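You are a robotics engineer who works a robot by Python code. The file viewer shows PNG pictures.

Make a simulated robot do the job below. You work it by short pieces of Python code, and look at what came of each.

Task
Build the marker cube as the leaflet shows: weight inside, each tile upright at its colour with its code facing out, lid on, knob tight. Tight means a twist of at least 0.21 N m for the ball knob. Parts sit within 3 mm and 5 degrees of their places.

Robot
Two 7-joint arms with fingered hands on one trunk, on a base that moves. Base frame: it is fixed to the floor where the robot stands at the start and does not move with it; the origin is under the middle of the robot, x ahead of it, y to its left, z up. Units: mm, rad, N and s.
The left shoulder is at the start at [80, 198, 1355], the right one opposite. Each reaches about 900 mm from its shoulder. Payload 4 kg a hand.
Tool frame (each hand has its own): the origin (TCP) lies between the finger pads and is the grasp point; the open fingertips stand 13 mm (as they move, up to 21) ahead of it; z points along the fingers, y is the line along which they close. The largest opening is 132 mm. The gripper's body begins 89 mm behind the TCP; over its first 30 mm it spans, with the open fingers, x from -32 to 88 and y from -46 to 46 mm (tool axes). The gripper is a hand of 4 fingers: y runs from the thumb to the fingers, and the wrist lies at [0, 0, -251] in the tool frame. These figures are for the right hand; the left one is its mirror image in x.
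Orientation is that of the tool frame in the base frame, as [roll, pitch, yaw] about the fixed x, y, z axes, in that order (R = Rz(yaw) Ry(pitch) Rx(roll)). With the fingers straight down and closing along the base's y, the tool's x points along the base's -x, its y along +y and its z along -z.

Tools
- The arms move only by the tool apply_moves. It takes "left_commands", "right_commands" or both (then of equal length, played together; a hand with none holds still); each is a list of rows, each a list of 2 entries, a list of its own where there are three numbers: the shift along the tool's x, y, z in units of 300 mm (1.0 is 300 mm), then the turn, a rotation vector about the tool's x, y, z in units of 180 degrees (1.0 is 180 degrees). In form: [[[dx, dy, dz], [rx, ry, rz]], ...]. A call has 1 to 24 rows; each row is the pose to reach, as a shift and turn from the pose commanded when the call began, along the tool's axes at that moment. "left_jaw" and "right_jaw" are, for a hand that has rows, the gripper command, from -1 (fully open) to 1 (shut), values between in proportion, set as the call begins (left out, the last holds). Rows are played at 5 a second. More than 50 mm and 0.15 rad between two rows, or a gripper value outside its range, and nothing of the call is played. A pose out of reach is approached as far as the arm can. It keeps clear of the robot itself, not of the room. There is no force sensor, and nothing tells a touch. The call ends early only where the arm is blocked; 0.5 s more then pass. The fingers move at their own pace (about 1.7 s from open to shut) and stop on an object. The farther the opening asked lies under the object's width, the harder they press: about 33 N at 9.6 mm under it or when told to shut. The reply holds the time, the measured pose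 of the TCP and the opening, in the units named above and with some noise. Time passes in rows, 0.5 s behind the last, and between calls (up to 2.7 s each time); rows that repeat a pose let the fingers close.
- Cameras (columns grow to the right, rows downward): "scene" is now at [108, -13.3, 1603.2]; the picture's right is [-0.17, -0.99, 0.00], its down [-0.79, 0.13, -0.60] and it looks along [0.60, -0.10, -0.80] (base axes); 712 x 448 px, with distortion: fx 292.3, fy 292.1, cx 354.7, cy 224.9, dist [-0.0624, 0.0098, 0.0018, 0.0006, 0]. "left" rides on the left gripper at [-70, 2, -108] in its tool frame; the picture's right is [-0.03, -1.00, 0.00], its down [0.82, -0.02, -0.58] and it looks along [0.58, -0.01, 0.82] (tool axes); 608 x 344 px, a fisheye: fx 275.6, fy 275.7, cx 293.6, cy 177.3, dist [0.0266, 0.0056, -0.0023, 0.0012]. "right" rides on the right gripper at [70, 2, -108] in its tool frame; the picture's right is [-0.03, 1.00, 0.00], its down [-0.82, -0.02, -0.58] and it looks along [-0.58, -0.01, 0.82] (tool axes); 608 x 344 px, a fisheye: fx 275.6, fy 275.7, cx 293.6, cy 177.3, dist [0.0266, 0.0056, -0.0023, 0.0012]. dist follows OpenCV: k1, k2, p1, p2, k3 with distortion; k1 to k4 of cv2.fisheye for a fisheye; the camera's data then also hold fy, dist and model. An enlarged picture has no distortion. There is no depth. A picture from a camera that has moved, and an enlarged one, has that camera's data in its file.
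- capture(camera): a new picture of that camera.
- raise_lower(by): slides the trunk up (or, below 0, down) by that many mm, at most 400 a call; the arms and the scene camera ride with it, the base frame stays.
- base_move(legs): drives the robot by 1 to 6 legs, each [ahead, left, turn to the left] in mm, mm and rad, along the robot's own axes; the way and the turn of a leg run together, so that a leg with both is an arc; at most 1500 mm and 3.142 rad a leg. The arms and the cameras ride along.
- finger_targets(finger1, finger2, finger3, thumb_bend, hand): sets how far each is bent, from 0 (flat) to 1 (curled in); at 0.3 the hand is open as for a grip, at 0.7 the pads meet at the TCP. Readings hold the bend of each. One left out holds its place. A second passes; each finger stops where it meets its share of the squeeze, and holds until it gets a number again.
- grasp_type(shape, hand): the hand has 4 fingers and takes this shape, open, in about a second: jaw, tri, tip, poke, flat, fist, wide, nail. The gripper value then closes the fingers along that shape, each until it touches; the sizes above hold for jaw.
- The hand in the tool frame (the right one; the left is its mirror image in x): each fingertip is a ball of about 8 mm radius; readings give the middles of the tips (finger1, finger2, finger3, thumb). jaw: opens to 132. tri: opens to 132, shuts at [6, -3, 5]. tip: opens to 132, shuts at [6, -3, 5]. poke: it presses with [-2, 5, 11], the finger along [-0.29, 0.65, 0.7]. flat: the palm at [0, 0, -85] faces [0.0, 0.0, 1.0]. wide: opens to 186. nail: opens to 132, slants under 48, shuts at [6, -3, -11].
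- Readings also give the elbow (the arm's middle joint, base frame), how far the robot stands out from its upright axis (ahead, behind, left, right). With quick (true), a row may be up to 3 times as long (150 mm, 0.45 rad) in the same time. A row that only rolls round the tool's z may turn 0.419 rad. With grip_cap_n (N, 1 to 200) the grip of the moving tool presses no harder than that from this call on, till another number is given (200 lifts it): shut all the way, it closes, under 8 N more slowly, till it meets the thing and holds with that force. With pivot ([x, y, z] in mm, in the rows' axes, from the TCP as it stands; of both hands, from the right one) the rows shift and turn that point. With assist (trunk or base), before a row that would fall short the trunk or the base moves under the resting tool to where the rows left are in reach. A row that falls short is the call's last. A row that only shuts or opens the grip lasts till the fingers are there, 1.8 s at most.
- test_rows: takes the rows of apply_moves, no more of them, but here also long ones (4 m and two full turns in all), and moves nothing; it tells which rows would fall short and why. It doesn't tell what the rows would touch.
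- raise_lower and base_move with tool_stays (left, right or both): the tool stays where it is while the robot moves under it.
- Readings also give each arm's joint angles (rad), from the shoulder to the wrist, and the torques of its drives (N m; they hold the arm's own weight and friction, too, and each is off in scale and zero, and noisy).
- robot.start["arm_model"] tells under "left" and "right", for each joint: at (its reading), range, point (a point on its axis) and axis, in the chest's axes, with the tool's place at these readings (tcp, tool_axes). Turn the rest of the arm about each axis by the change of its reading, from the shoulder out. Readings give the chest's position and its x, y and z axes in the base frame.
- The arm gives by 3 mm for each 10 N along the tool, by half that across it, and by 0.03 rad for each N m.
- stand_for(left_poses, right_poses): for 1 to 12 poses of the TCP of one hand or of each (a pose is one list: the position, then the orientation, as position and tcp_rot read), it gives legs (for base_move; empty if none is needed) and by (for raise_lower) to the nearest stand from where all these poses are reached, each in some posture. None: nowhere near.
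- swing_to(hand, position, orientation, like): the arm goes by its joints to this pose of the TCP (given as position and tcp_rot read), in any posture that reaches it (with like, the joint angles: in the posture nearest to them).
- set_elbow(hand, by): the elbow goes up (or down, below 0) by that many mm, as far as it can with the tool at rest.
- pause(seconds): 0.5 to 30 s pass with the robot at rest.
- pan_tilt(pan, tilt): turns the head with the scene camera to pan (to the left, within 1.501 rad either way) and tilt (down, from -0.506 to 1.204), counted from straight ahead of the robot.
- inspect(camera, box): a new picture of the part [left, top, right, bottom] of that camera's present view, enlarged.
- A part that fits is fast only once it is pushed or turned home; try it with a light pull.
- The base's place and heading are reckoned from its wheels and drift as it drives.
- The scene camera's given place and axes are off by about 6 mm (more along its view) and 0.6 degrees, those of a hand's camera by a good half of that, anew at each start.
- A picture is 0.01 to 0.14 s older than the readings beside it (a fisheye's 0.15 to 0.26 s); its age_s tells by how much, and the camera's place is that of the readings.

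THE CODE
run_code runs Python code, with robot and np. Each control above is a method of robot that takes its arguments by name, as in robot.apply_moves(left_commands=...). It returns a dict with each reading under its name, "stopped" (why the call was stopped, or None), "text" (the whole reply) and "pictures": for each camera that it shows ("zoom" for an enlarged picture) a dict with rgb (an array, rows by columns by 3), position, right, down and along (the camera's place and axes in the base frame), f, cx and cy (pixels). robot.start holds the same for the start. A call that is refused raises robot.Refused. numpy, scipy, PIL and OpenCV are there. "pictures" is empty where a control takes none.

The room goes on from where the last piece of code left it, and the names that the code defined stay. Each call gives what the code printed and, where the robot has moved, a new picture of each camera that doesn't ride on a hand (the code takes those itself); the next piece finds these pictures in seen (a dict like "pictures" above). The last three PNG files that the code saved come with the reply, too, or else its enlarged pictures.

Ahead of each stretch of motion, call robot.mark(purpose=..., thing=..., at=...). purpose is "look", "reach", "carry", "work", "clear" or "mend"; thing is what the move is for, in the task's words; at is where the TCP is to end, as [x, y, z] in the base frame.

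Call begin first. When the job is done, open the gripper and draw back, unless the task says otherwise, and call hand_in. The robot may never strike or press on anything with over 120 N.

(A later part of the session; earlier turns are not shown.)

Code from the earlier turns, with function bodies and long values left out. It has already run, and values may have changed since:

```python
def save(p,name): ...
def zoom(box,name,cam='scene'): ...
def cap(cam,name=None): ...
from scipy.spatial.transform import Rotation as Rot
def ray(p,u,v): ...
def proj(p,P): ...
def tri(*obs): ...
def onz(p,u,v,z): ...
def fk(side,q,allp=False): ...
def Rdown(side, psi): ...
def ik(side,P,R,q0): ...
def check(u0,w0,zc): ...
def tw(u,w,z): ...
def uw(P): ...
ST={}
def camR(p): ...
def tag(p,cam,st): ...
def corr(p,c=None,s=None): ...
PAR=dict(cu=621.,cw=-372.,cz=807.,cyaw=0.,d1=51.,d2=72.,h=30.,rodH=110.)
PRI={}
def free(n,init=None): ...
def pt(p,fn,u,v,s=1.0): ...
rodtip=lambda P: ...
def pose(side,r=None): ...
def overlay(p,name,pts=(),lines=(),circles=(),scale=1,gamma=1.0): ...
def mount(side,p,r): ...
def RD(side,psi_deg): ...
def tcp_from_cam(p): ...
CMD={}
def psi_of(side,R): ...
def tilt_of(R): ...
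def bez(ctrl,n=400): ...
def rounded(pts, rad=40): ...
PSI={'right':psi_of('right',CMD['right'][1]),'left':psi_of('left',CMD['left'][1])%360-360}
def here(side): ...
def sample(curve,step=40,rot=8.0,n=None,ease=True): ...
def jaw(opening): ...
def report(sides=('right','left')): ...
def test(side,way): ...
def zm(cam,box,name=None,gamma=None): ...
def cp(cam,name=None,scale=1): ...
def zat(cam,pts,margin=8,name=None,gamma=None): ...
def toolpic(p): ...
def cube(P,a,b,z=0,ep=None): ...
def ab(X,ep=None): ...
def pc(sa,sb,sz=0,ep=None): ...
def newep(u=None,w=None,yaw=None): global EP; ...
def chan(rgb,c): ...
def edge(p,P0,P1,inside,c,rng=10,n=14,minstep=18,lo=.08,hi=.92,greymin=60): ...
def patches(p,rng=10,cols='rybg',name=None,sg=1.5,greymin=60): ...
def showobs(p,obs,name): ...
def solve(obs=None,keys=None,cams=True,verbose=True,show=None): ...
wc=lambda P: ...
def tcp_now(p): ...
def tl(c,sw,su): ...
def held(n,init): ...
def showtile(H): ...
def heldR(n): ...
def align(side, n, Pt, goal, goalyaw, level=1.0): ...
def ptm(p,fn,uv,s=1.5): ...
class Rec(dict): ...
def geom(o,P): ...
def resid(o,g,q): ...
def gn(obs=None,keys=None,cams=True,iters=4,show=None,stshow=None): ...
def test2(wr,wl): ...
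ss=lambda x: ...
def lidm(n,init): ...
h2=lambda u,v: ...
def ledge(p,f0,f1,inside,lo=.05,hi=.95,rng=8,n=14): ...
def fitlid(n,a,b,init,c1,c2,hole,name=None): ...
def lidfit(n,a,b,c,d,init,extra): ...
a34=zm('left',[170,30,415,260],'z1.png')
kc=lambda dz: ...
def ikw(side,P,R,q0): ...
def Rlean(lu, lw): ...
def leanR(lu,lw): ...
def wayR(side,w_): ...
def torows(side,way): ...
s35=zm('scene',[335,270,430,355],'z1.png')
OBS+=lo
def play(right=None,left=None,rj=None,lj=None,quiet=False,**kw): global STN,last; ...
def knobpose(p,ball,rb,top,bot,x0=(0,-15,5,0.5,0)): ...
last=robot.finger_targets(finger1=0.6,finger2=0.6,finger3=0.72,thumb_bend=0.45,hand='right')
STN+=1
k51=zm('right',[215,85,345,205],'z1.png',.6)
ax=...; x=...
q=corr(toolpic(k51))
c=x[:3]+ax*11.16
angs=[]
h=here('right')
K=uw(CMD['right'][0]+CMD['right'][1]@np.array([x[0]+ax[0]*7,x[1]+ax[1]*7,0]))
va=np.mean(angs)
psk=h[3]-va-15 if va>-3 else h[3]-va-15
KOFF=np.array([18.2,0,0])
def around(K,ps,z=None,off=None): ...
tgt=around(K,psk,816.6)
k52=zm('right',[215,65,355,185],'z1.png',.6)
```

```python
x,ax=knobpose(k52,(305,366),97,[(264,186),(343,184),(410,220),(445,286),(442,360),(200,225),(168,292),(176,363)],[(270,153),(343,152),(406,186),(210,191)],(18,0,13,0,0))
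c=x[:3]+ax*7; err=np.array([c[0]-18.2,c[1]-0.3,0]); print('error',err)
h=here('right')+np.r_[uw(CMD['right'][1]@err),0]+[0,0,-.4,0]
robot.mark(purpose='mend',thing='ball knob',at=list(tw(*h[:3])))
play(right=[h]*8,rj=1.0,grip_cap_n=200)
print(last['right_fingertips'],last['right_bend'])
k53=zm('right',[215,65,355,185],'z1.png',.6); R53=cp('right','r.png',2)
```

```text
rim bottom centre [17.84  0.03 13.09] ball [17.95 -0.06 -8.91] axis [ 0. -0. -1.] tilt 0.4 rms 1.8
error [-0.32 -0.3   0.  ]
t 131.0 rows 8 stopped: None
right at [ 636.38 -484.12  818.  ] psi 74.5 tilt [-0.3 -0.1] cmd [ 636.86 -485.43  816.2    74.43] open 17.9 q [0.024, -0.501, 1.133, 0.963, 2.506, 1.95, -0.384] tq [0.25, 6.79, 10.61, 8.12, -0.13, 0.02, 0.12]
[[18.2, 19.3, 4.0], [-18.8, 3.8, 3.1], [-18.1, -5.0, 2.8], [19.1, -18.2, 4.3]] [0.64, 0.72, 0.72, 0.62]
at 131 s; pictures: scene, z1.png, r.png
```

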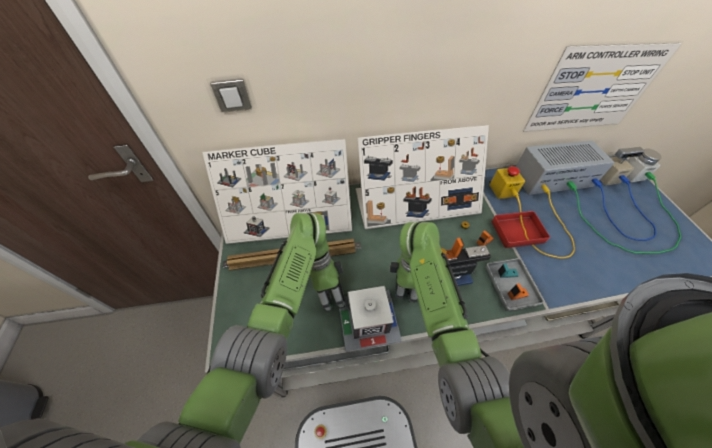

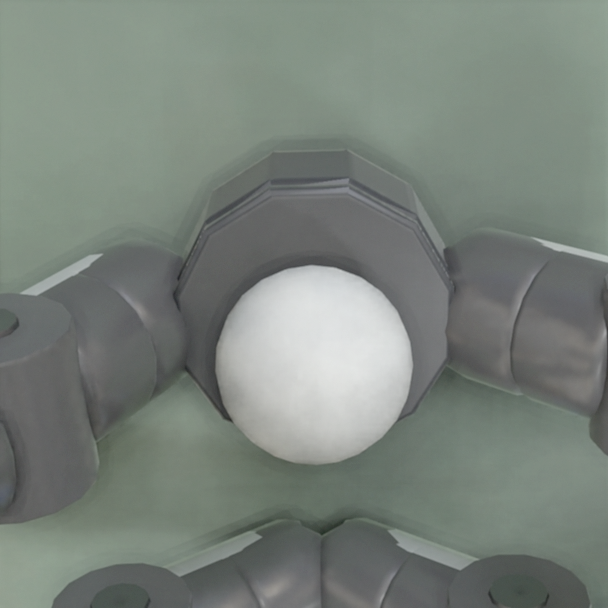

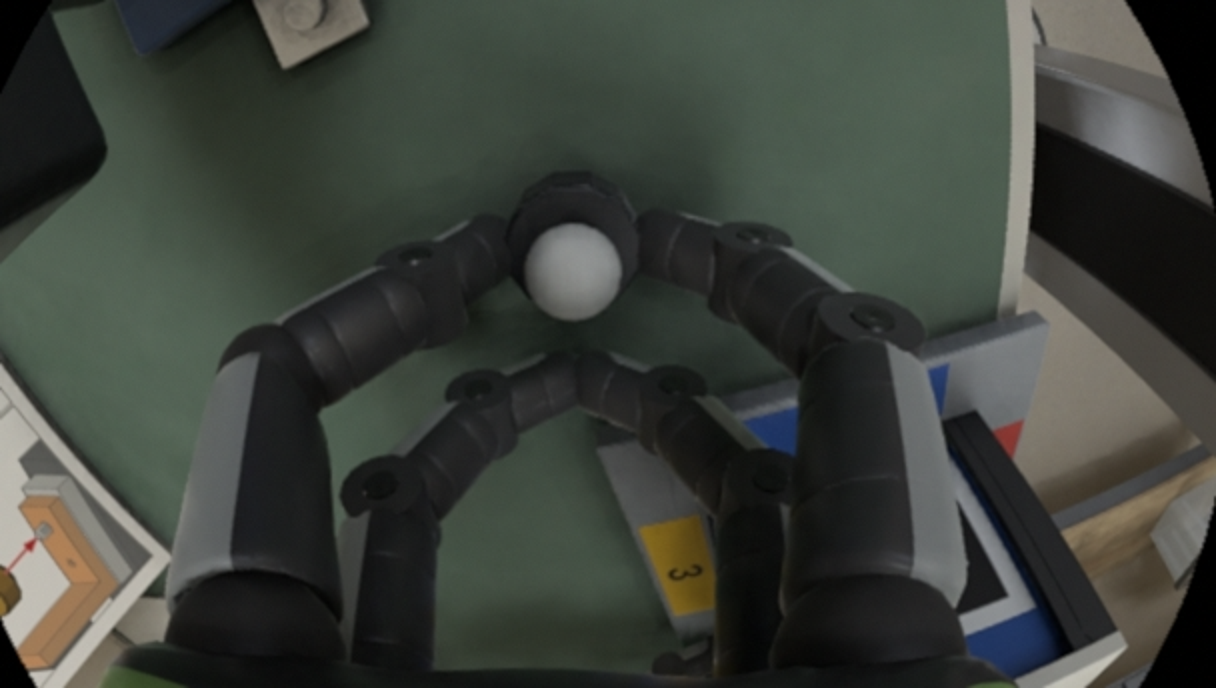

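```python
h=here('right')
robot.mark(purpose='carry',thing='ball knob',at=list(cube(PAR,0,0,122)))
play(right=[h+[0,0,d,0] for d in (3,8,12)])
print(last['right_fingertips'])
k54=zm('right',[215,65,355,185],'z1.png',.6)
```

```text
t 132.1 rows 3 stopped: None
right at [ 635.31 -485.89  830.8 ] psi 74.5 tilt [-0.3 -0.1] cmd [ 636.86 -485.43  828.2    74.43] open 17.9 q [0.028, -0.517, 1.166, 0.974, 2.484, 1.991, -0.407] tq [-0.36, 6.55, 10.97, 8.13, -0.2, 0.09, 0.14]
[[18.2, 19.3, 4.0], [-18.8, 3.8, 3.1], [-18.1, -5.0, 2.8], [19.1, -18.2, 4.3]]
at 132 s; pictures: scene, z1.png
```

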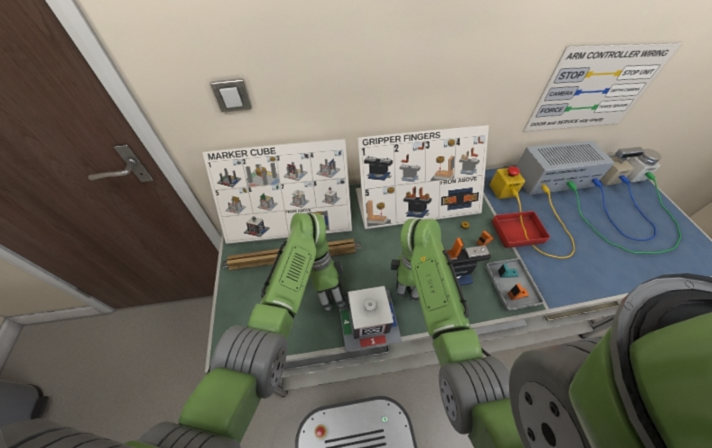

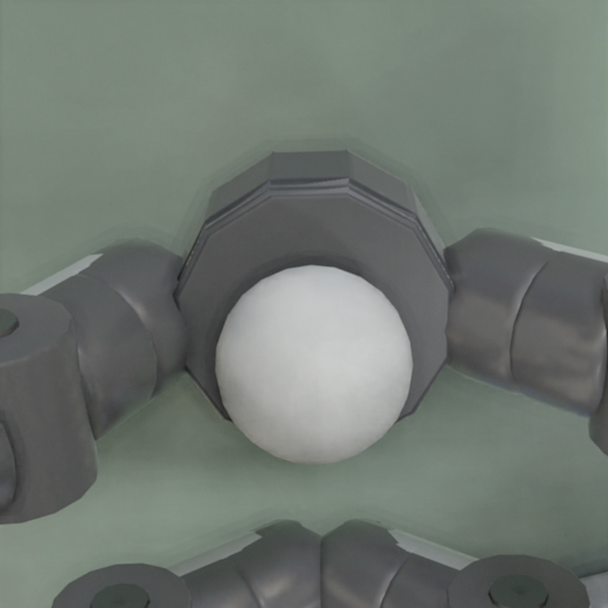

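```python
x,ax=knobpose(k54,(314,364),98.5,[(271,181),(350,179),(417,214),(453,283),(446,362),(205,222),(174,296),(186,368)],[(274,152),(347,151),(410,184),(213,190)],(18,0,13,0,0))
KOFF=np.r_[(x[:3]-ax*3.3)[:2],0]; print(KOFF)
h=here('right'); K0=np.r_[uw(CMD['right'][0]+CMD['right'][1]@KOFF),h[3]]
KT=np.array([PAR['cu2']+.5,PAR['cw2']-.5,942.5,196])
c=rounded([K0,(K0[0],K0[1],868,82),(K0[0]-8,K0[1]+10,960,118),(KT[0],KT[1],957,192),KT],[8,45,12]); kw=sample(c,step=28,rot=8.2); kw=np.vstack([kw[:-1],KT+[0,0,1.2,0],KT])
way=np.array([around(k[:3],k[3]) for k in kw]); print(way); test('right',way)
test('right',[way[6],way[-1]]+[around(KT[:3],p,930) for p in (196,150,100,50,0,-40,-70,-85,-95,-105)])
```

```text
rim bottom centre [18.06  0.62 12.52] ball [18.72  0.85 -9.47] axis [ 0.03  0.01 -1.  ] tilt 1.8 rms 1.7
[17.96  0.58  0.  ]
[[ 636.   -485.18  843.19   77.28]
 [ 633.92 -484.45  870.34   83.11]
 [ 629.69 -482.08  891.24   91.09]
 [ 625.42 -480.    911.64   99.08]
 [ 620.8  -477.15  930.    107.06]
 [ 615.23 -471.7   943.07  115.04]
 [ 608.96 -464.16  951.78  123.02]
 [ 602.16 -454.92  956.89  131.  ]
 [ 594.99 -444.27  958.95  138.98]
 [ 587.65 -432.65  958.83  146.96]
 [ 580.56 -421.12  958.5   154.95]
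 [ 573.77 -409.75  958.18  162.93]
 [ 567.32 -398.48  957.86  170.91]
 [ 561.21 -387.29  957.53  178.89]
 [ 555.47 -376.17  957.08  186.87]
 [ 552.35 -370.13  950.71  193.26]
 [ 552.19 -370.14  943.7   196.  ]
 [ 552.19 -370.14  942.5   196.  ]]
every row is in reach
right fingertips at the last pose, as now bent (base frame): [[661.0, -197.0, 940.0], [623.0, -204.0, 941.0], [618.0, -197.0, 941.0], [642.0, -165.0, 940.0]]
every row is in reach
right fingertips at the last pose, as now bent (base frame): [[670.0, -181.0, 927.0], [656.0, -217.0, 928.0], [647.0, -218.0, 928.0], [633.0, -181.0, 927.0]]
at 132 s; pictures: scene
```

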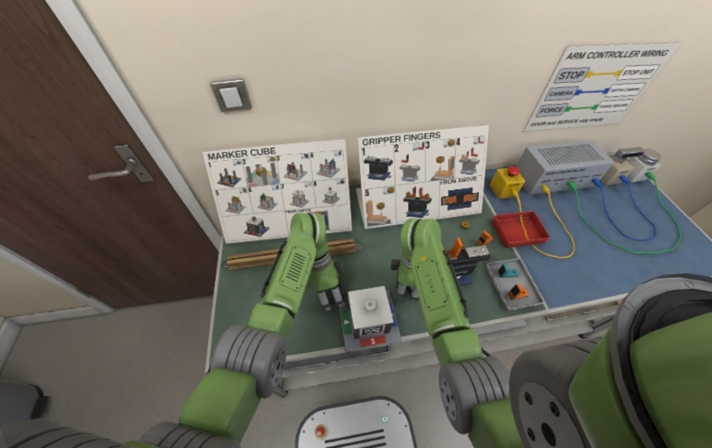

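```python
robot.mark(purpose='carry',thing='ball knob',at=list(tw(*way[-1][:3])))
play(right=way)
print(last['right_fingertips'])
k55=zm('right',[215,65,355,185],'z1.png',.6); R55=cp('right','r.png',2); s55=zm('scene',[335,270,420,355],'z2.png')
```

```text
t 136.0 rows 18 stopped: None
right at [ 552.33 -368.6   942.8 ] psi -164.0 tilt [-0.08  0.07] cmd [ 552.19 -370.14  942.5   196.  ] open 17.9 q [-0.375, -0.998, 1.616, 1.227, 2.281, 2.334, -2.332] tq [0.14, 3.22, 10.54, 8.3, -0.05, -0.07, 0.12]
[[18.2, 19.3, 4.0], [-18.8, 3.8, 3.1], [-18.1, -5.0, 2.8], [19.1, -18.2, 4.3]]
at 136 s; pictures: scene, z1.png, r.png, z2.png
```

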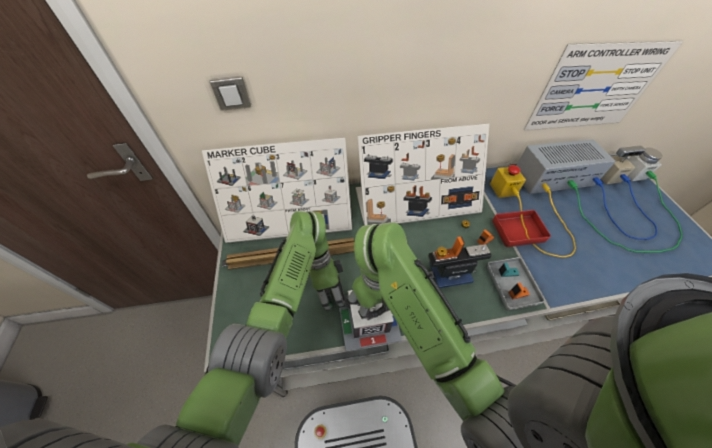

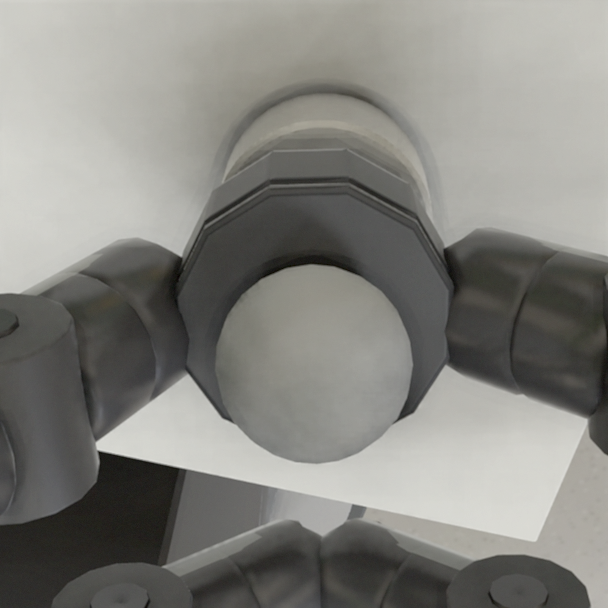

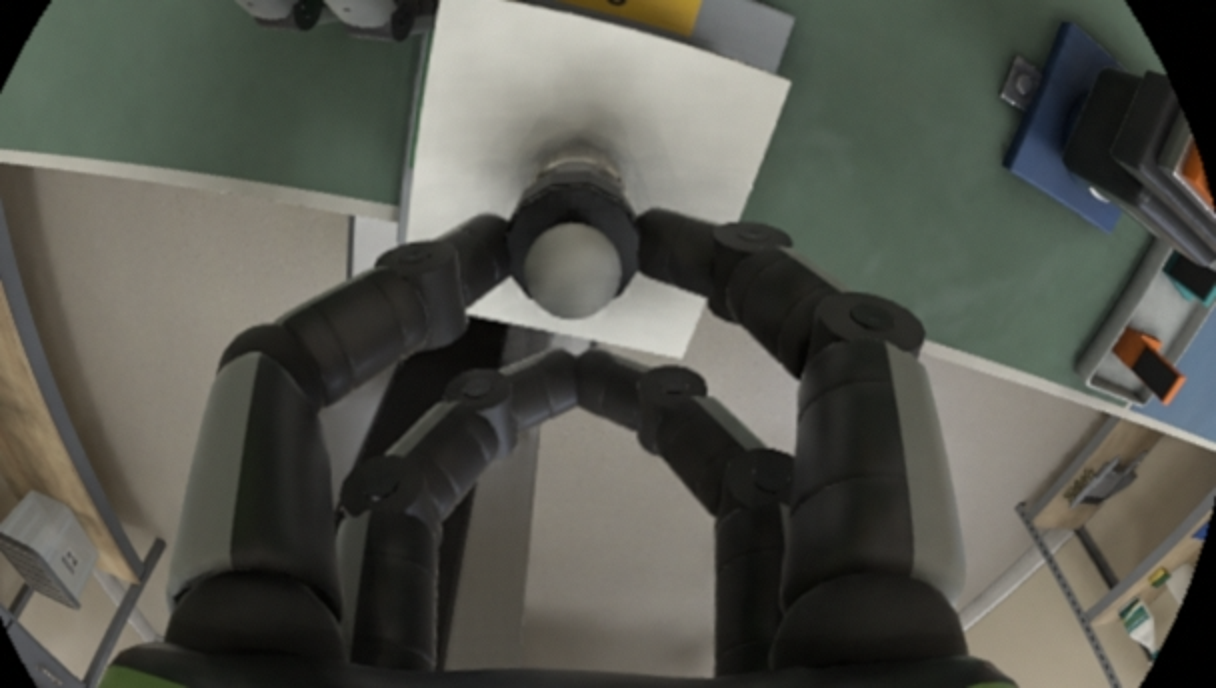

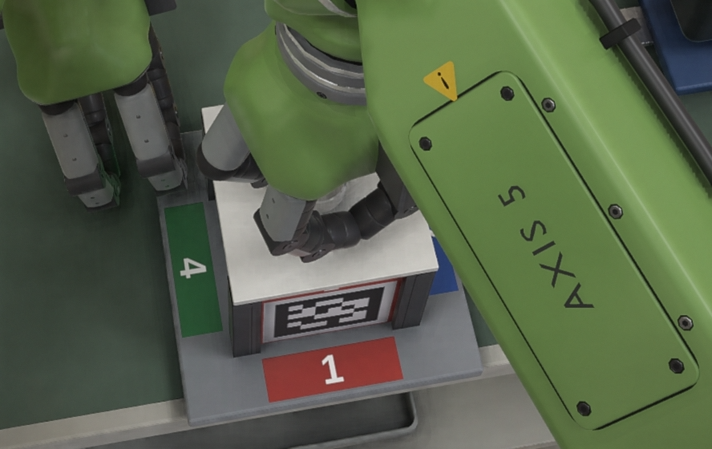

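```python
a55=zm('right',[195,0,410,190])
D6=lidm('l6',(PAR['cu2'],PAR['cw2'],PAR['cz']+89,0)); PRI['l6_lean']=(0,.05); PRI['l6_roll']=(0,.05)
lo=[ptm(s35,D6(*a),uv,1.) for a,uv in (((1,1),(176,113)),((1,-1),(364,84)),((-1,-1),(410,273)),((-1,1),(207,306)))]+[ptm(s35,pc(0,0,'rodH'),(288,177),1)]
lo+=[ptm(k55,D6(-1,-1),(537,542),1.5),ptm(R55,D6(1,-1),h2(792,82),.7)]
lo+=[ptm(a34,D6(-1,-1),(66,127),1.5),ptm(a34,D6(-1,1),(547,124),1.5)]
gn(OBS+lo,stshow=[STN],show=D6.keys,iters=3); mid=D6(0,0)(PAR)
e=[]
for f0,f1,l_,h_ in ((D6(1,1),D6(1,-1),.1,.95),(D6(1,-1),D6(-1,-1),.03,.35),(D6(1,-1),D6(-1,-1),.8,.97),(D6(-1,-1),D6(-1,1),.03,.8),(D6(1,1),D6(-1,1),.05,.55)):
    pts=edge(a55,f0(PAR),f1(PAR),mid,'l',6,n=14,lo=l_,hi=h_,minstep=25,greymin=10)
    if len(pts): e.append(('ln',a55,(f0,f1),pts,1.5))
e+=patches(a55,10,cols='y')
showobs(a55,e,'z1.png')
gn(OBS+lo+e+patches(s55,6,cols='rg'),stshow=[STN],show=D6.keys+['cu2','cw2','cyaw2','cz','LS'])
Pt,Rt=tcp_now(a55); print('lid',ab(D6(0,0)(PAR)),'tcp',ab(Pt),tilt_of(Rt))
foot=Pt+Rt@(x[:3]-ax*3.3); print('knob foot',ab(foot),'ball',ab(Pt+Rt@(x[:3]+ax*22)))
```

```text
l6_u=568.78(0.31), l6_w=-365.29(0.27), l6_z=901.33(1.06), l6_yaw=-0.0020(0.0026), l6_lean=0.00(0.05), l6_roll=0.01(0.05)
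left [ 0.78 -0.14 -3.62 -2.89  0.16  1.92] +- [0.23 0.52 0.72 0.65 0.79 0.88]
right [2.89 1.63 1.18 0.84 0.75 3.96] +- [0.27 0.52 0.72 0.65 0.78 0.89]
scene [-4.43  3.84  1.11 -8.8  -5.22  1.3 ] +- [1.11 1.16 0.92 1.28 1.36 1.1 ]
('right', 66) rms 0.80 max 1.13 [-0.98  0.38  0.82  0.01  0.36 -0.55]
('scene', 41) rms 0.53 max 4.14 [ 0.05  0.22  0.06 -0.31  0.26  0.24]
cz=812.01(0.85), cu2=569.14(0.20), cw2=-365.28(0.19), cyaw2=0.0013(0.0010), LS=47.85(0.09), l6_u=569.17(0.24), l6_w=-365.58(0.24), l6_z=900.41(0.99), l6_yaw=-0.0006(0.0017), l6_lean=0.01(0.05), l6_roll=0.01(0.05)
left [ 0.76 -0.14 -3.61 -2.79  0.17  2.06] +- [0.23 0.52 0.72 0.65 0.79 0.88]
right [2.94 1.6  1.13 1.08 0.74 4.28] +- [0.27 0.52 0.72 0.63 0.78 0.88]
scene [-4.32  3.67  1.07 -9.06 -5.28  1.47] +- [1.1  1.15 0.92 1.27 1.34 1.09]
('left', 40) rms 0.64 max 3.60 [ 0.08  0.3  -0.14  1.13  0.71 -0.79]
('right', 66) rms 0.22 max 1.28 [-0.28  0.45  1.07 -0.18 -0.83 -1.12]
('scene', 41) rms 0.49 max 4.01 [ 0.05  0.16  0.23 -0.28  0.29  0.3 ]
('scene', 66) rms 0.07 max 0.15 [-0.02 -0.02 -0.02 -0.05  0.05 -0.01]
lid [ 0.03 -0.29 88.4 ] tcp [-17.46  -4.09 131.3 ] [-0.01  0.05]
knob foot [ -0.02   0.26 115.48] ball [  0.78   0.18 140.77]
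at 136 s; pictures: z1.png
```

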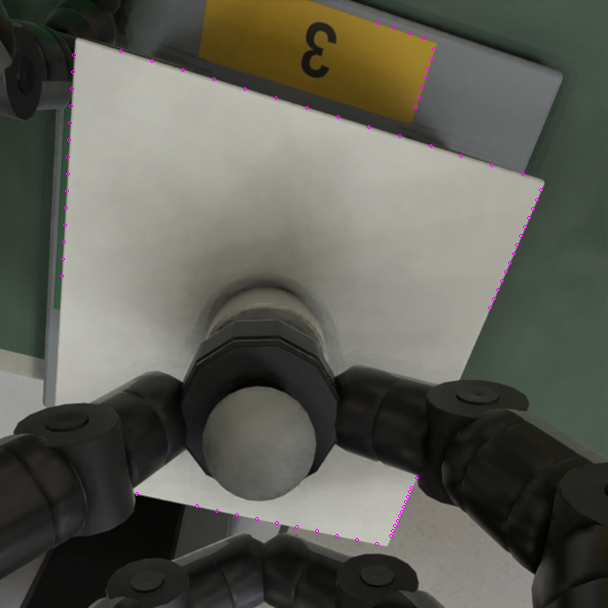

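```python
KC=np.r_[uw(CMD['right'][0]+CMD['right'][1]@KOFF)[:2]+[-0.1,-0.35],0]
z0=here('right')[2]
hl=np.r_[here('left'),22,10]
robot.mark(purpose='carry',thing='ball knob',at=list(tw(*around(KC,196,z0-8)[:3])))
play(right=[around(KC,196,z0-d) for d in (2.5,4.5,6,7.3,8,8)],left=[hl+[0,0,-d,0,0,0] for d in (1,2,3,3.5,3.5,3.5)])
print(last['right_fingertips'],last['left_fingertips'])
k56=zm('right',[215,65,355,185],'z1.png',.6)
```

```text
t 137.3 rows 6 stopped: None
right at [ 550.82 -368.76  936.7 ] psi -164.2 tilt [0.21 0.1 ] cmd [ 552.09 -370.49  934.5   196.  ] open 17.9 q [-0.375, -0.941, 1.52, 1.292, 2.244, 2.384, -2.365] tq [-0.45, 2.78, 10.61, 7.76, 0.23, 0.28, 0.1]
left at [ 626.17 -280.62  820.4 ] psi -88.2 tilt [-21.2   -9.71] cmd [ 626.93 -282.41  816.47  -90.  ] open 0.0 q [-0.347, 0.056, 0.874, 0.553, 2.639, 2.234, -0.436] tq [0.56, 9.06, 9.16, 4.07, -0.59, -1.11, 0.04]
[[18.3, 20.4, 3.9], [-18.8, 3.8, 3.1], [-18.1, -5.0, 2.8], [19.1, -18.2, 4.3]] [[-18.0, 4.6, 3.3], [18.6, 7.1, 4.4], [17.4, -1.8, 2.8], [-18.5, -3.6, 4.2]]
at 137 s; pictures: scene, z1.png
```

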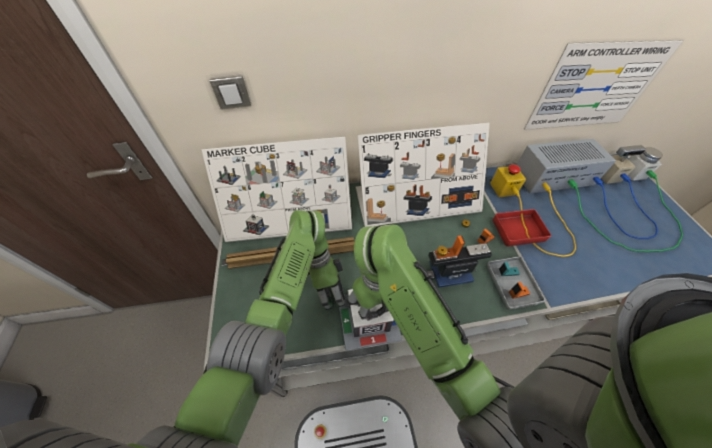

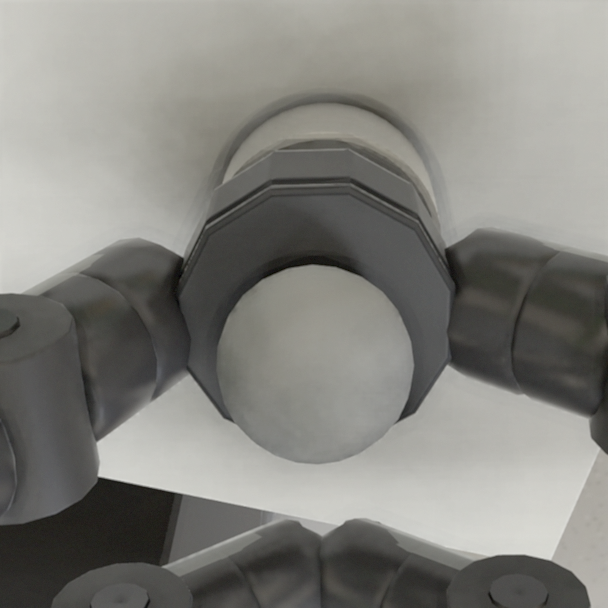

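```python
OBS+=lo+e
def locate(name=None,rng=9):
    a=zm('right',[175,0,430,200]); mid=D6(0,0)(PAR); obs=[]
    P,R=tcp_from_cam(a); q=corr(a)
    for it in range(2):
        obs=[]
        for c0,c1 in (((1,1),(1,-1)),((1,-1),(-1,-1)),((-1,-1),(-1,1)),((-1,1),(1,1))):
            f0,f1=D6(*c0),D6(*c1)
            pts=edge(a,f0(PAR),f1(PAR),mid,'l',rng if it==0 else 4,n=30,lo=.03,hi=.97,minstep=25,greymin=5)
            if len(pts):
                # drop the near edge, whose side face shows
                m=(f0(PAR)+f1(PAR))/2; nrm=(m-mid)/np.linalg.norm(m-mid)
                if (q['position']-m)@nrm>2: f0,f1=D6(*c0,'t'),D6(*c1,'t')
                obs.append(('ln',a,(f0,f1),pts,1.5))
        import io,contextlib
        with contextlib.redirect_stdout(io.StringIO()): gn(obs,[],cams=False,iters=3)
    if name: showobs(a,obs,name)
    Pt,Rt=tcp_now(a); rr=np.concatenate([resid(o,geom(o,PAR),corr(a)) for o in obs])
    print('edges',[len(o[3]) for o in obs],'rms %.2f'%np.sqrt(np.mean(rr**2)),'st',ST[('right',a['st'])],'foot',ab(Pt+Rt@(x[:3]-ax*3.3)),'psi %.1f'%psi_of('right',Rt))
    return Pt,Rt
Pt,Rt=locate('z1.png')
```

```text
edges [30, 21, 14, 25] rms 0.26 st [-0.49 -0.08 -0.21  0.05 -0.09 -1.72] foot [ -0.93   0.28 107.16] psi -164.2
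at 137 s; pictures: z1.png
```

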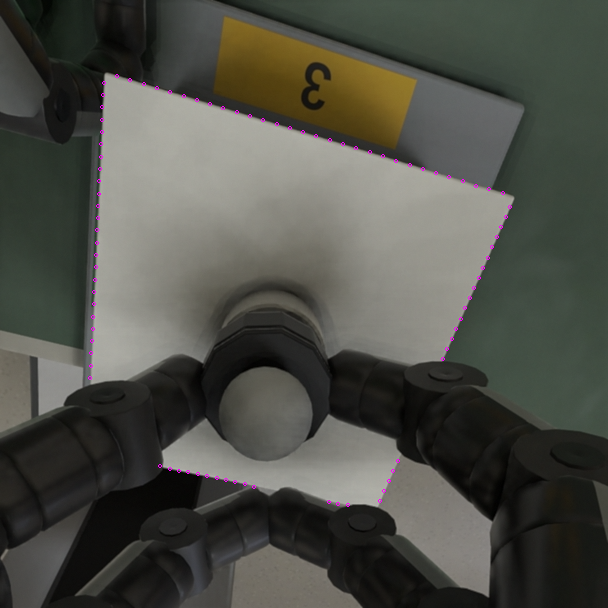

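```python
KC=KC+[0.7,-0.4,0]; z0=here('right')[2]
robot.mark(purpose='work',thing='ball knob',at=list(tw(*around(KC,196,z0-3)[:3])))
play(right=[around(KC,196,z0-d) for d in (1.2,2.4,3,3)])
print(last['right_fingertips'])
Pt,Rt=locate(); k57=zm('right',[215,65,355,185],'z1.png',.6)
```

```text
t 138.2 rows 4 stopped: None
right at [ 550.08 -369.79  934.4 ] psi -164.3 tilt [0.33 0.31] cmd [ 552.79 -370.89  931.5   196.  ] open 18.1 q [-0.372, -0.939, 1.513, 1.297, 2.251, 2.374, -2.361] tq [0.72, 1.75, 8.38, 7.07, -0.44, -0.37, 0.09]
[[17.8, 18.7, 3.7], [-18.8, 3.8, 3.1], [-18.1, -5.0, 2.8], [19.1, -18.2, 4.3]]
edges [30, 22, 12, 25] rms 0.35 st [-0.28 -0.89 -1.67 -0.42  0.   -2.08] foot [ -0.8   -0.1  105.97] psi -164.2
at 138 s; pictures: scene, z1.png
```

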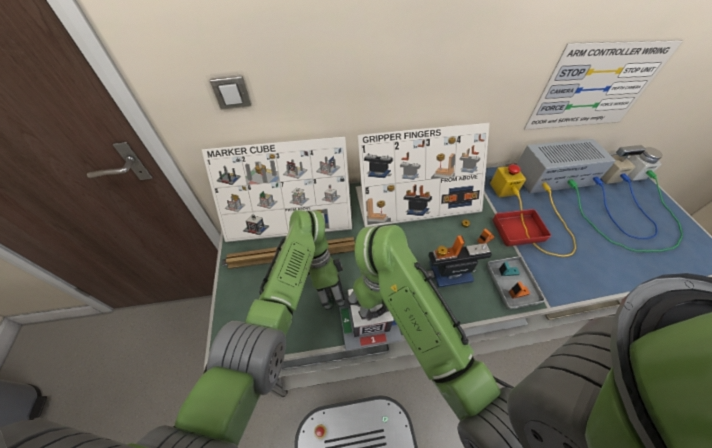

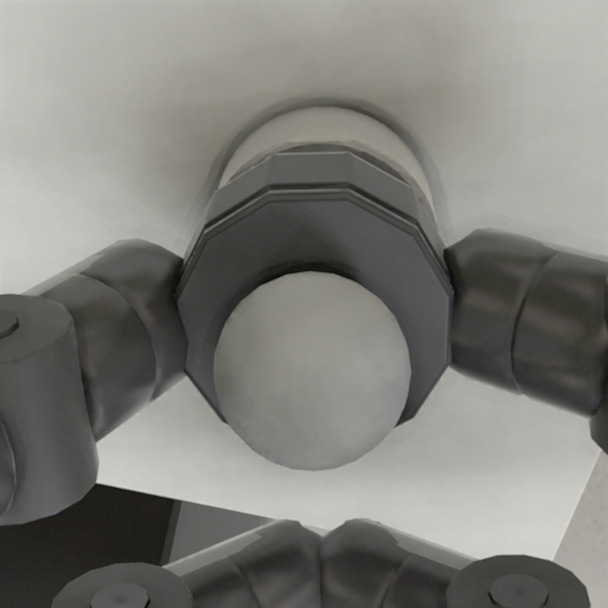

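```python
def turn(deg,dz,step=8.2,dK=(0,0)):
    global KC
    h=here('right'); n=max(2,int(np.ceil(deg/step+.8))); v=np.ones(n); v[-1]=.3
    if n>3: v[0]=.7
    f=np.cumsum(v)/v.sum(); K1=KC+[dK[0],dK[1],0]
    way=[around(KC+(K1-KC)*t,h[3]-deg*t,h[2]-dz*t) for t in f]; KC=K1
    robot.mark(purpose='work',thing='ball knob',at=list(tw(*way[-1][:3])))
    play(right=way); print(last['right_fingertips'])
turn(90,0.5)
Pt,Rt=locate('z2.png'); k58=zm('right',[215,65,355,185],'z1.png',.6)
```

```text
t 140.9 rows 12 stopped: None
right at [ 564.39 -347.1   934.4 ] psi 106.1 tilt [ 0.17 -0.07] cmd [ 565.82 -349.07  931.    106.  ] open 18.1 q [-0.428, -0.658, 1.216, 1.433, 2.046, 2.635, -0.944] tq [0.34, 3.66, 8.63, 7.32, -0.61, -0.14, 0.18]
[[17.8, 18.7, 3.7], [-18.8, 3.8, 3.1], [-18.1, -5.0, 2.8], [17.9, -18.0, 4.2]]
edges [26, 30, 16, 12] rms 0.94 st [ 0.78  1.08 -0.69  0.34 -0.32  7.29] foot [  0.36   1.29 105.41] psi 106.6
at 141 s; pictures: scene, z2.png, z1.png
```

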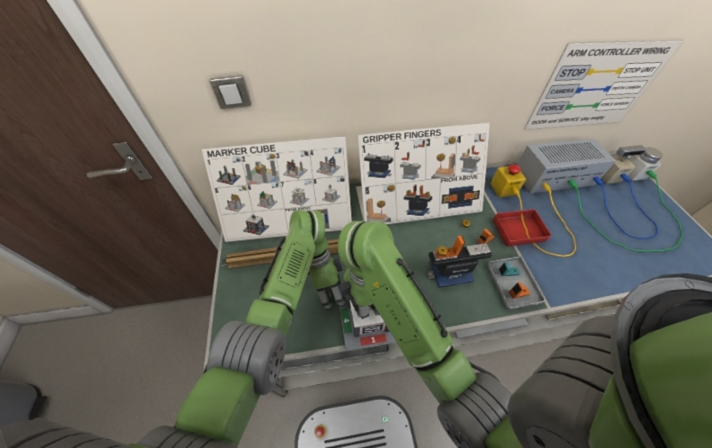

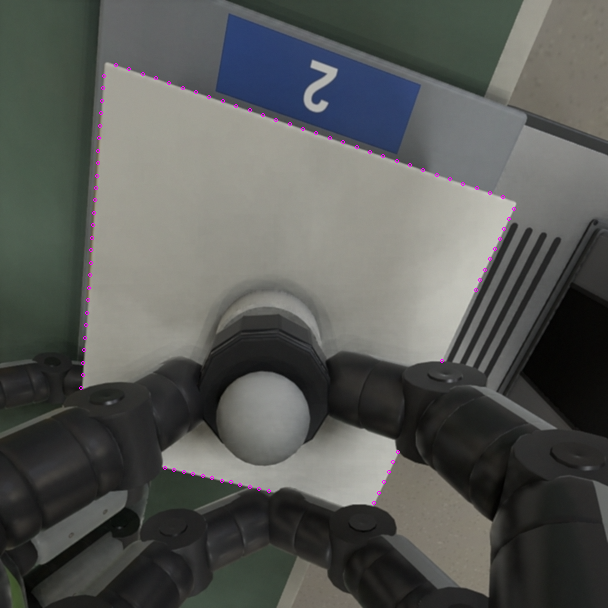

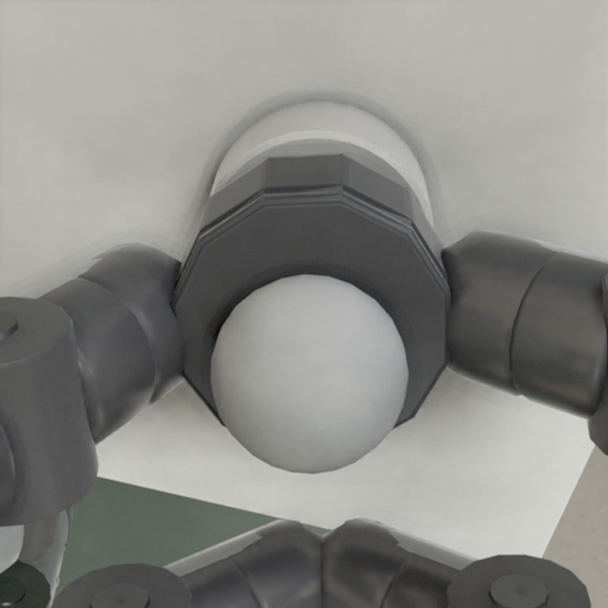

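```python
STP=np.array([2,2,2.5,1.5,1.5,15.]); Pt,Rt=locate()
turn(100,0.5,dK=(-0.1,-0.3))
Pt,Rt=locate('z2.png'); k59=zm('right',[215,65,355,185],'z1.png',.6)
```

```text
edges [26, 30, 15, 13] rms 0.18 st [ 1.16  1.3  -0.64  0.12  0.05 19.31] foot [  0.99   1.44 105.46] psi 107.3
t 143.8 rows 13 stopped: None
right at [ 587.99 -363.57  934.3 ] psi 6.1 tilt [-0.08  0.2 ] cmd [ 588.04 -365.5   930.5     6.  ] open 18.1 q [-0.347, -0.489, 1.016, 1.504, 1.948, 2.754, 0.618] tq [0.18, 2.52, 6.43, 5.71, -0.51, -0.03, 0.11]
[[17.8, 18.7, 3.7], [-18.8, 3.8, 3.1], [-18.1, -5.0, 2.8], [18.7, -18.0, 3.7]]
edges [18, 23, 30, 21] rms 0.10 st [ 1.71 -0.76 -1.39 -0.18 -0.06 21.77] foot [  1.48  -0.84 104.76] psi 7.6
at 144 s; pictures: scene, z2.png, z1.png
```

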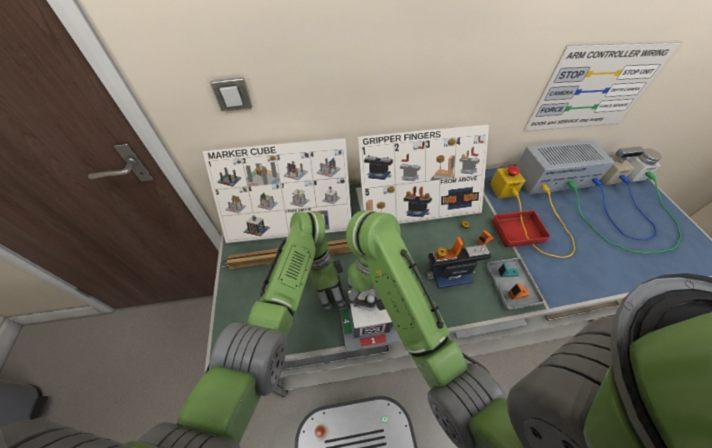

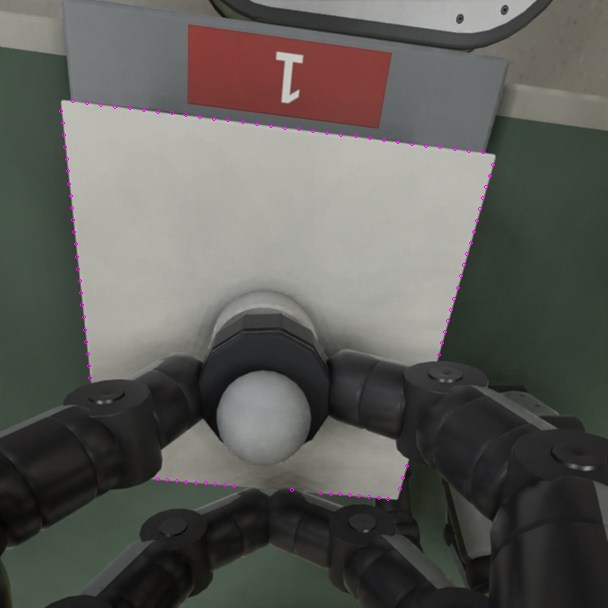

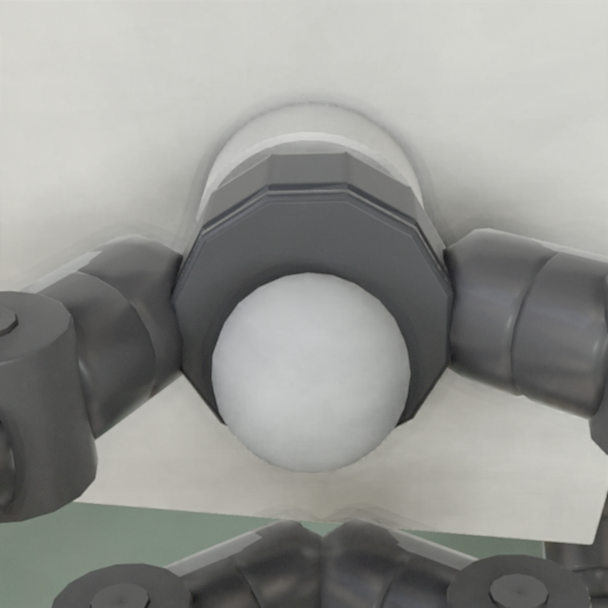

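```python
turn(106,-0.3,dK=(-0.3,0.2))
Pt,Rt=locate('z2.png'); k60=zm('right',[215,65,355,185],'z1.png',.6)
print([l for l in last['text'].split('\n') if 'allow' in l])
```

```text
t 147.0 rows 14 stopped: None
right at [ 565.29 -382.95  933.5 ] psi -100.0 tilt [0.21 0.31] cmd [ 566.12 -384.19  930.8  -100.  ] open 18.1 q [-0.311, -0.508, 0.873, 1.707, 1.831, 2.882, 2.32] tq [-0.96, 4.06, 7.12, 6.53, 0.64, 0.64, 0.09]
[[17.8, 18.7, 3.7], [-18.8, 3.8, 3.1], [-18.1, -5.0, 2.8], [18.7, -18.0, 3.7]]
edges [22, 20, 20, 30] rms 0.12 st [ 0.88 -1.44 -1.61  0.04 -0.11 13.55] foot [ -0.77  -0.8  104.57] psi -99.1
["right joints allow a turn about the tool's z of: [0.524, -5.76]"]
at 147 s; pictures: scene, z2.png, z1.png
```

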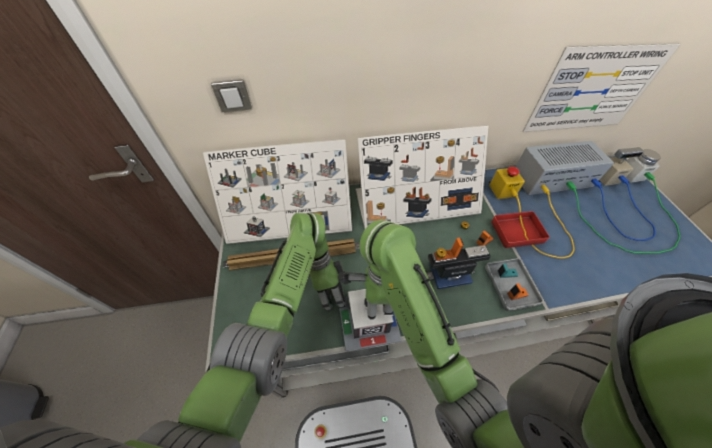

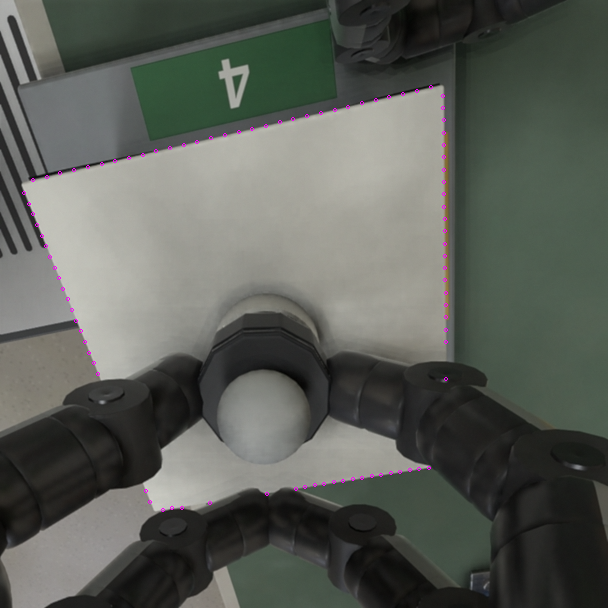

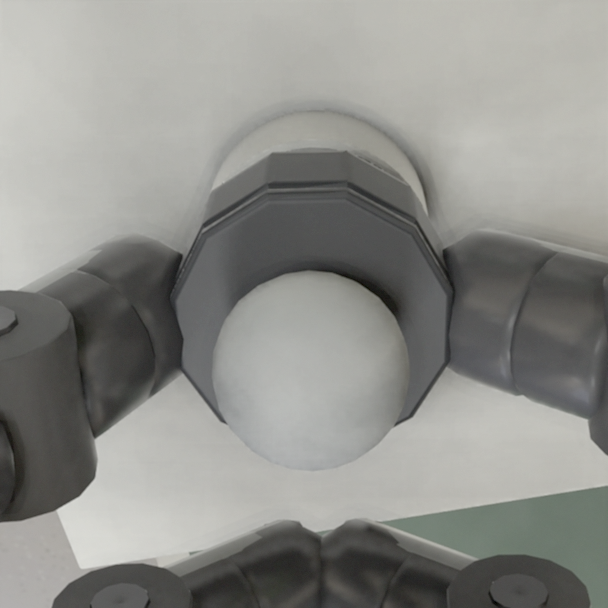

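```python
h=here('right')
way=[around(KC,h[3]-a,h[2]+dz) for a,dz in ((7,0),(15,0),(22,1.5),(24,4),(24,5.5))]
robot.mark(purpose='work',thing='ball knob',at=list(tw(*way[-1][:3])))
play(right=way); print(last['right_fingertips'])
Pt,Rt=locate('z2.png'); k61=zm('right',[215,65,355,185],'z1.png',.6)
rows=[[[0,0,0],[0,0,-float(np.radians(22*i)/np.pi)]] for i in range(1,15)]
try: print(robot.test_rows(right_commands=rows,pivot=[float(v) for v in KOFF])['text'])
except Exception as e: print('refused',e)
```

```text
t 148.3 rows 5 stopped: None
right at [ 558.23 -381.4   935.1 ] psi -123.9 tilt [-0.19 -0.01] cmd [ 559.29 -381.16  936.3  -124.  ] open 17.7 q [-0.328, -0.552, 0.922, 1.691, 1.833, 2.876, 2.759] tq [0.31, 6.5, 11.86, 9.57, -0.2, -0.1, 0.15]
[[17.8, 18.7, 3.7], [-18.8, 3.8, 3.1], [-18.1, -5.0, 2.8], [18.8, -18.7, 4.1]]
edges [30, 13, 17, 30] rms 0.11 st [ 0.48 -1.13 -1.93 -0.19 -0.15 -5.35] foot [ -0.18  -1.35 105.47] psi -124.2
every row is in reach
right fingertips at the last pose, as now bent (base frame): [[658.0, -200.0, 934.0], [619.0, -198.0, 935.0], [616.0, -190.0, 935.0], [645.0, -164.0, 934.0]]
at 148 s; pictures: scene, z2.png, z1.png
```

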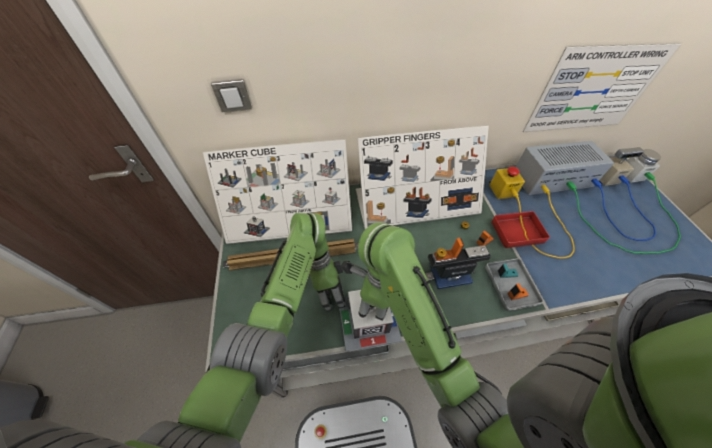

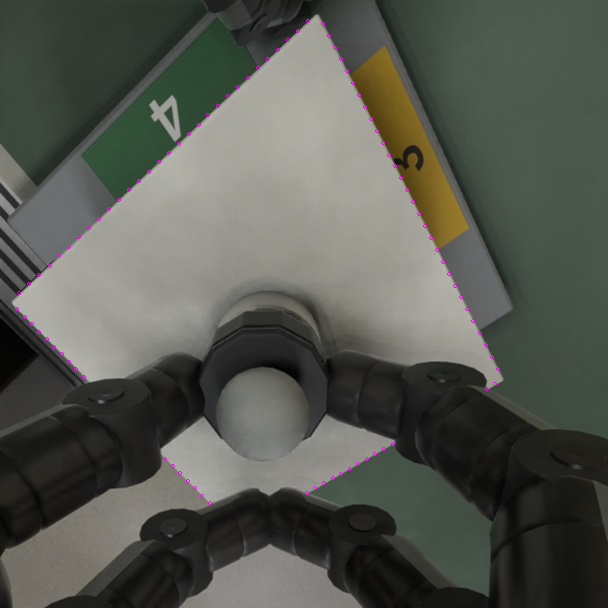

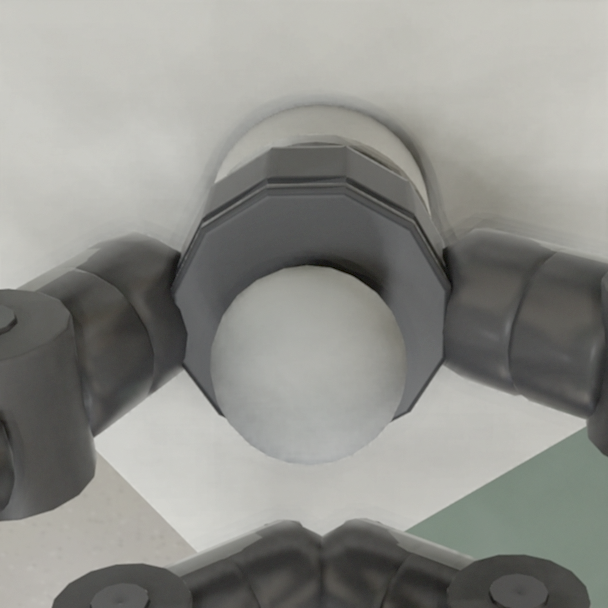

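```python
print(here('right'), KC, KOFF)
print({k:v for k,v in last.items() if k not in ('pictures','text')})
zm('right',[215,65,355,185],'k0.png',1.0)
```

```text
[ 559.29 -381.16  936.3  -124.  ] [ 569.81 -366.6     0.  ] [17.96  0.58  0.  ]
{'stopped': None, 't': 148.3, 'left_position': [682.5, -84.8, 819.9], 'left_tcp_rot': [2.755, -0.172, -1.238], 'left_gripper_width': 0.0, 'left_shape': 'jaw', 'left_bend': [0.71, 0.71, 0.73, 0.71], 'left_fingertips': [[-18.0, 4.6, 3.3], [18.6, 7.1, 4.4], [17.4, -1.8, 2.8], [-18.5, -3.6, 4.2]], 'left_joint angles': [-0.347, 0.087, 0.773, 0.625, 2.639, 2.236, -0.438], 'left_joint torques': [0.27, 9.06, 8.49, 4.47, -0.67, -1.16, 0.1], 'left_elbow': [452.8, -2.8, 1112.9], 'right_position': [645.7, -200.4, 935.1], 'right_tcp_rot': [-3.139, 0.002, 1.277], 'right_gripper_width': 17.7, 'right_shape': 'jaw', 'right_bend': [0.64, 0.72, 0.72, 0.62], 'right_fingertips': [[17.8, 18.7, 3.7], [-18.8, 3.8, 3.1], [-18.1, -5.0, 2.8], [18.8, -18.7, 4.1]], 'right_joint angles': [-0.328, -0.552, 0.922, 1.691, 1.833, 2.876, 2.759], 'right_joint torques': [0.31, 6.5, 11.86, 9.57, -0.2, -0.1, 0.15], 'right_elbow': [412.5, -368.6, 1076.0], "right joints allow a turn about the tool's z of": [0.175, -6.283], 'trunk travel left (down, up)': [-771.0, 69.0], 'robot x, y, heading': [275.2, -209.5, 0.304], 'stands out': [579.0, 275.0, 285.0, 296.0], 'chest position': [275.3, -208.1, 1361.5], 'chest axes': [[0.9543, 0.2987, -0.0009], [-0.2987, 0.9543, 0.0001], [0.0009, 0.0002, 1.0]], 'head pan, tilt': [-0.169, 0.922]}
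at 148 s; pictures: k0.png
```

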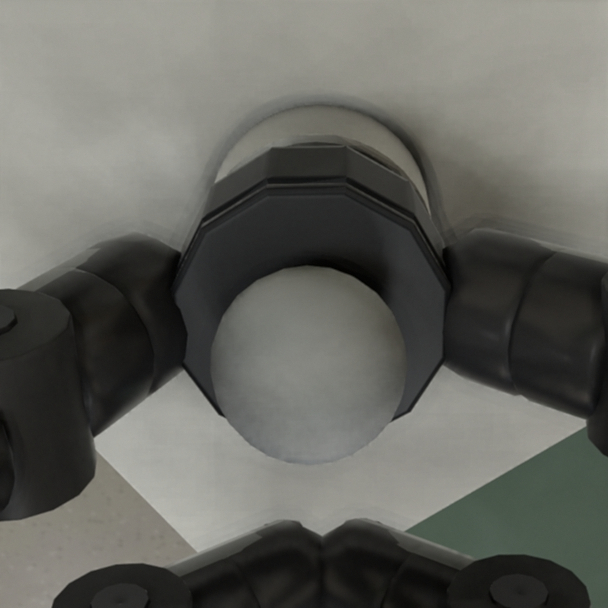

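```python
def roll_rows(deg,dz=0,wait=0,step=22.):
    n=max(1,int(np.ceil(abs(deg)/step+ (0.9 if abs(deg)>60 else 0)))); v=np.ones(n)
    if abs(deg)>60: v[0]=.6; v[-1]=.5
    f=np.cumsum(v)/v.sum()
    rows=[[[0,0,dz/300*min(1,(i+1)/2)],[0,0,0]] for i in range(wait)]
    rows+=[[[0,0,dz/300],[0,0,float(deg*t/180)]] for t in f]
    return rows
def roll(deg,dz=0,wait=0,step=22.,rj=None,purpose='work',dry=False):
    """deg>0: clockwise seen from above, about the knob"""
    global last,STN
    rows=roll_rows(deg,dz,wait,step); piv=[float(v) for v in KOFF]
    if dry:
        print(len(rows),robot.test_rows(right_commands=rows,pivot=piv)['text']); return
    P0,R0_=CMD['right']; R1=R0_@Rot.from_rotvec([0,0,np.radians(deg)]).as_matrix()
    P1=P0+R0_@(KOFF+np.array([0,0,dz]))-R1@KOFF
    robot.mark(purpose=purpose,thing='ball knob',at=[float(v) for v in P1])
    kw={} if rj is None else {'right_jaw':rj}
    r=robot.apply_moves(right_commands=rows,pivot=piv,**kw); last=r; STN+=1
    CMD['right']=(P1,R1); PSI['right']=PSI['right']-deg
    if r['stopped']: print(r['text'])
    print('t',r['t'],'rows',len(rows),'stopped',r['stopped']); report(['right']); print(r['right_fingertips'])
    return r
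roll(-300,2.8,4,dry=True)
print(np.diff([0]+[r[1][2]*180 for r in roll_rows(-300,2.8,4)]))
```

```text
19 every row is in reach
right fingertips at the last pose, as now bent (base frame): [[656.0, -200.0, 931.0], [617.0, -194.0, 932.0], [615.0, -185.0, 932.0], [648.0, -163.0, 931.0]]
[  0.     0.     0.     0.   -12.77 -21.28 -21.28 -21.28 -21.28 -21.28 -21.28 -21.28 -21.28 -21.28 -21.28 -21.28 -21.28 -21.28 -10.64]
at 148 s; pictures: scene
```

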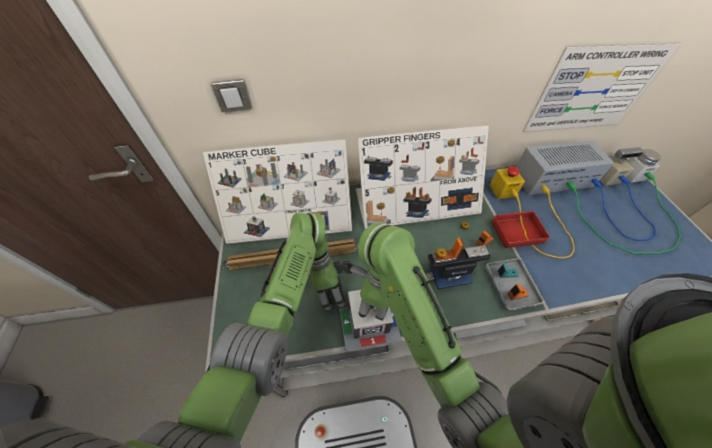

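```python
r=roll(-300,2.8,4,rj=jaw(42),purpose='reach')
zm('right',[215,65,355,185],'k1.png',1.0)
Pt,Rt=locate()
```

```text
Traceback (most recent call last):
  File "code129", line 1, in <module>
    r=roll(-300,2.8,4,rj=jaw(42),purpose='reach')
  File "code128", line 18, in roll
    r=robot.apply_moves(right_commands=rows,pivot=piv,**kw); last=r; STN+=1
Refused: row 5 steps farther than a row can; nothing moved
at 148 s; pictures: scene
```

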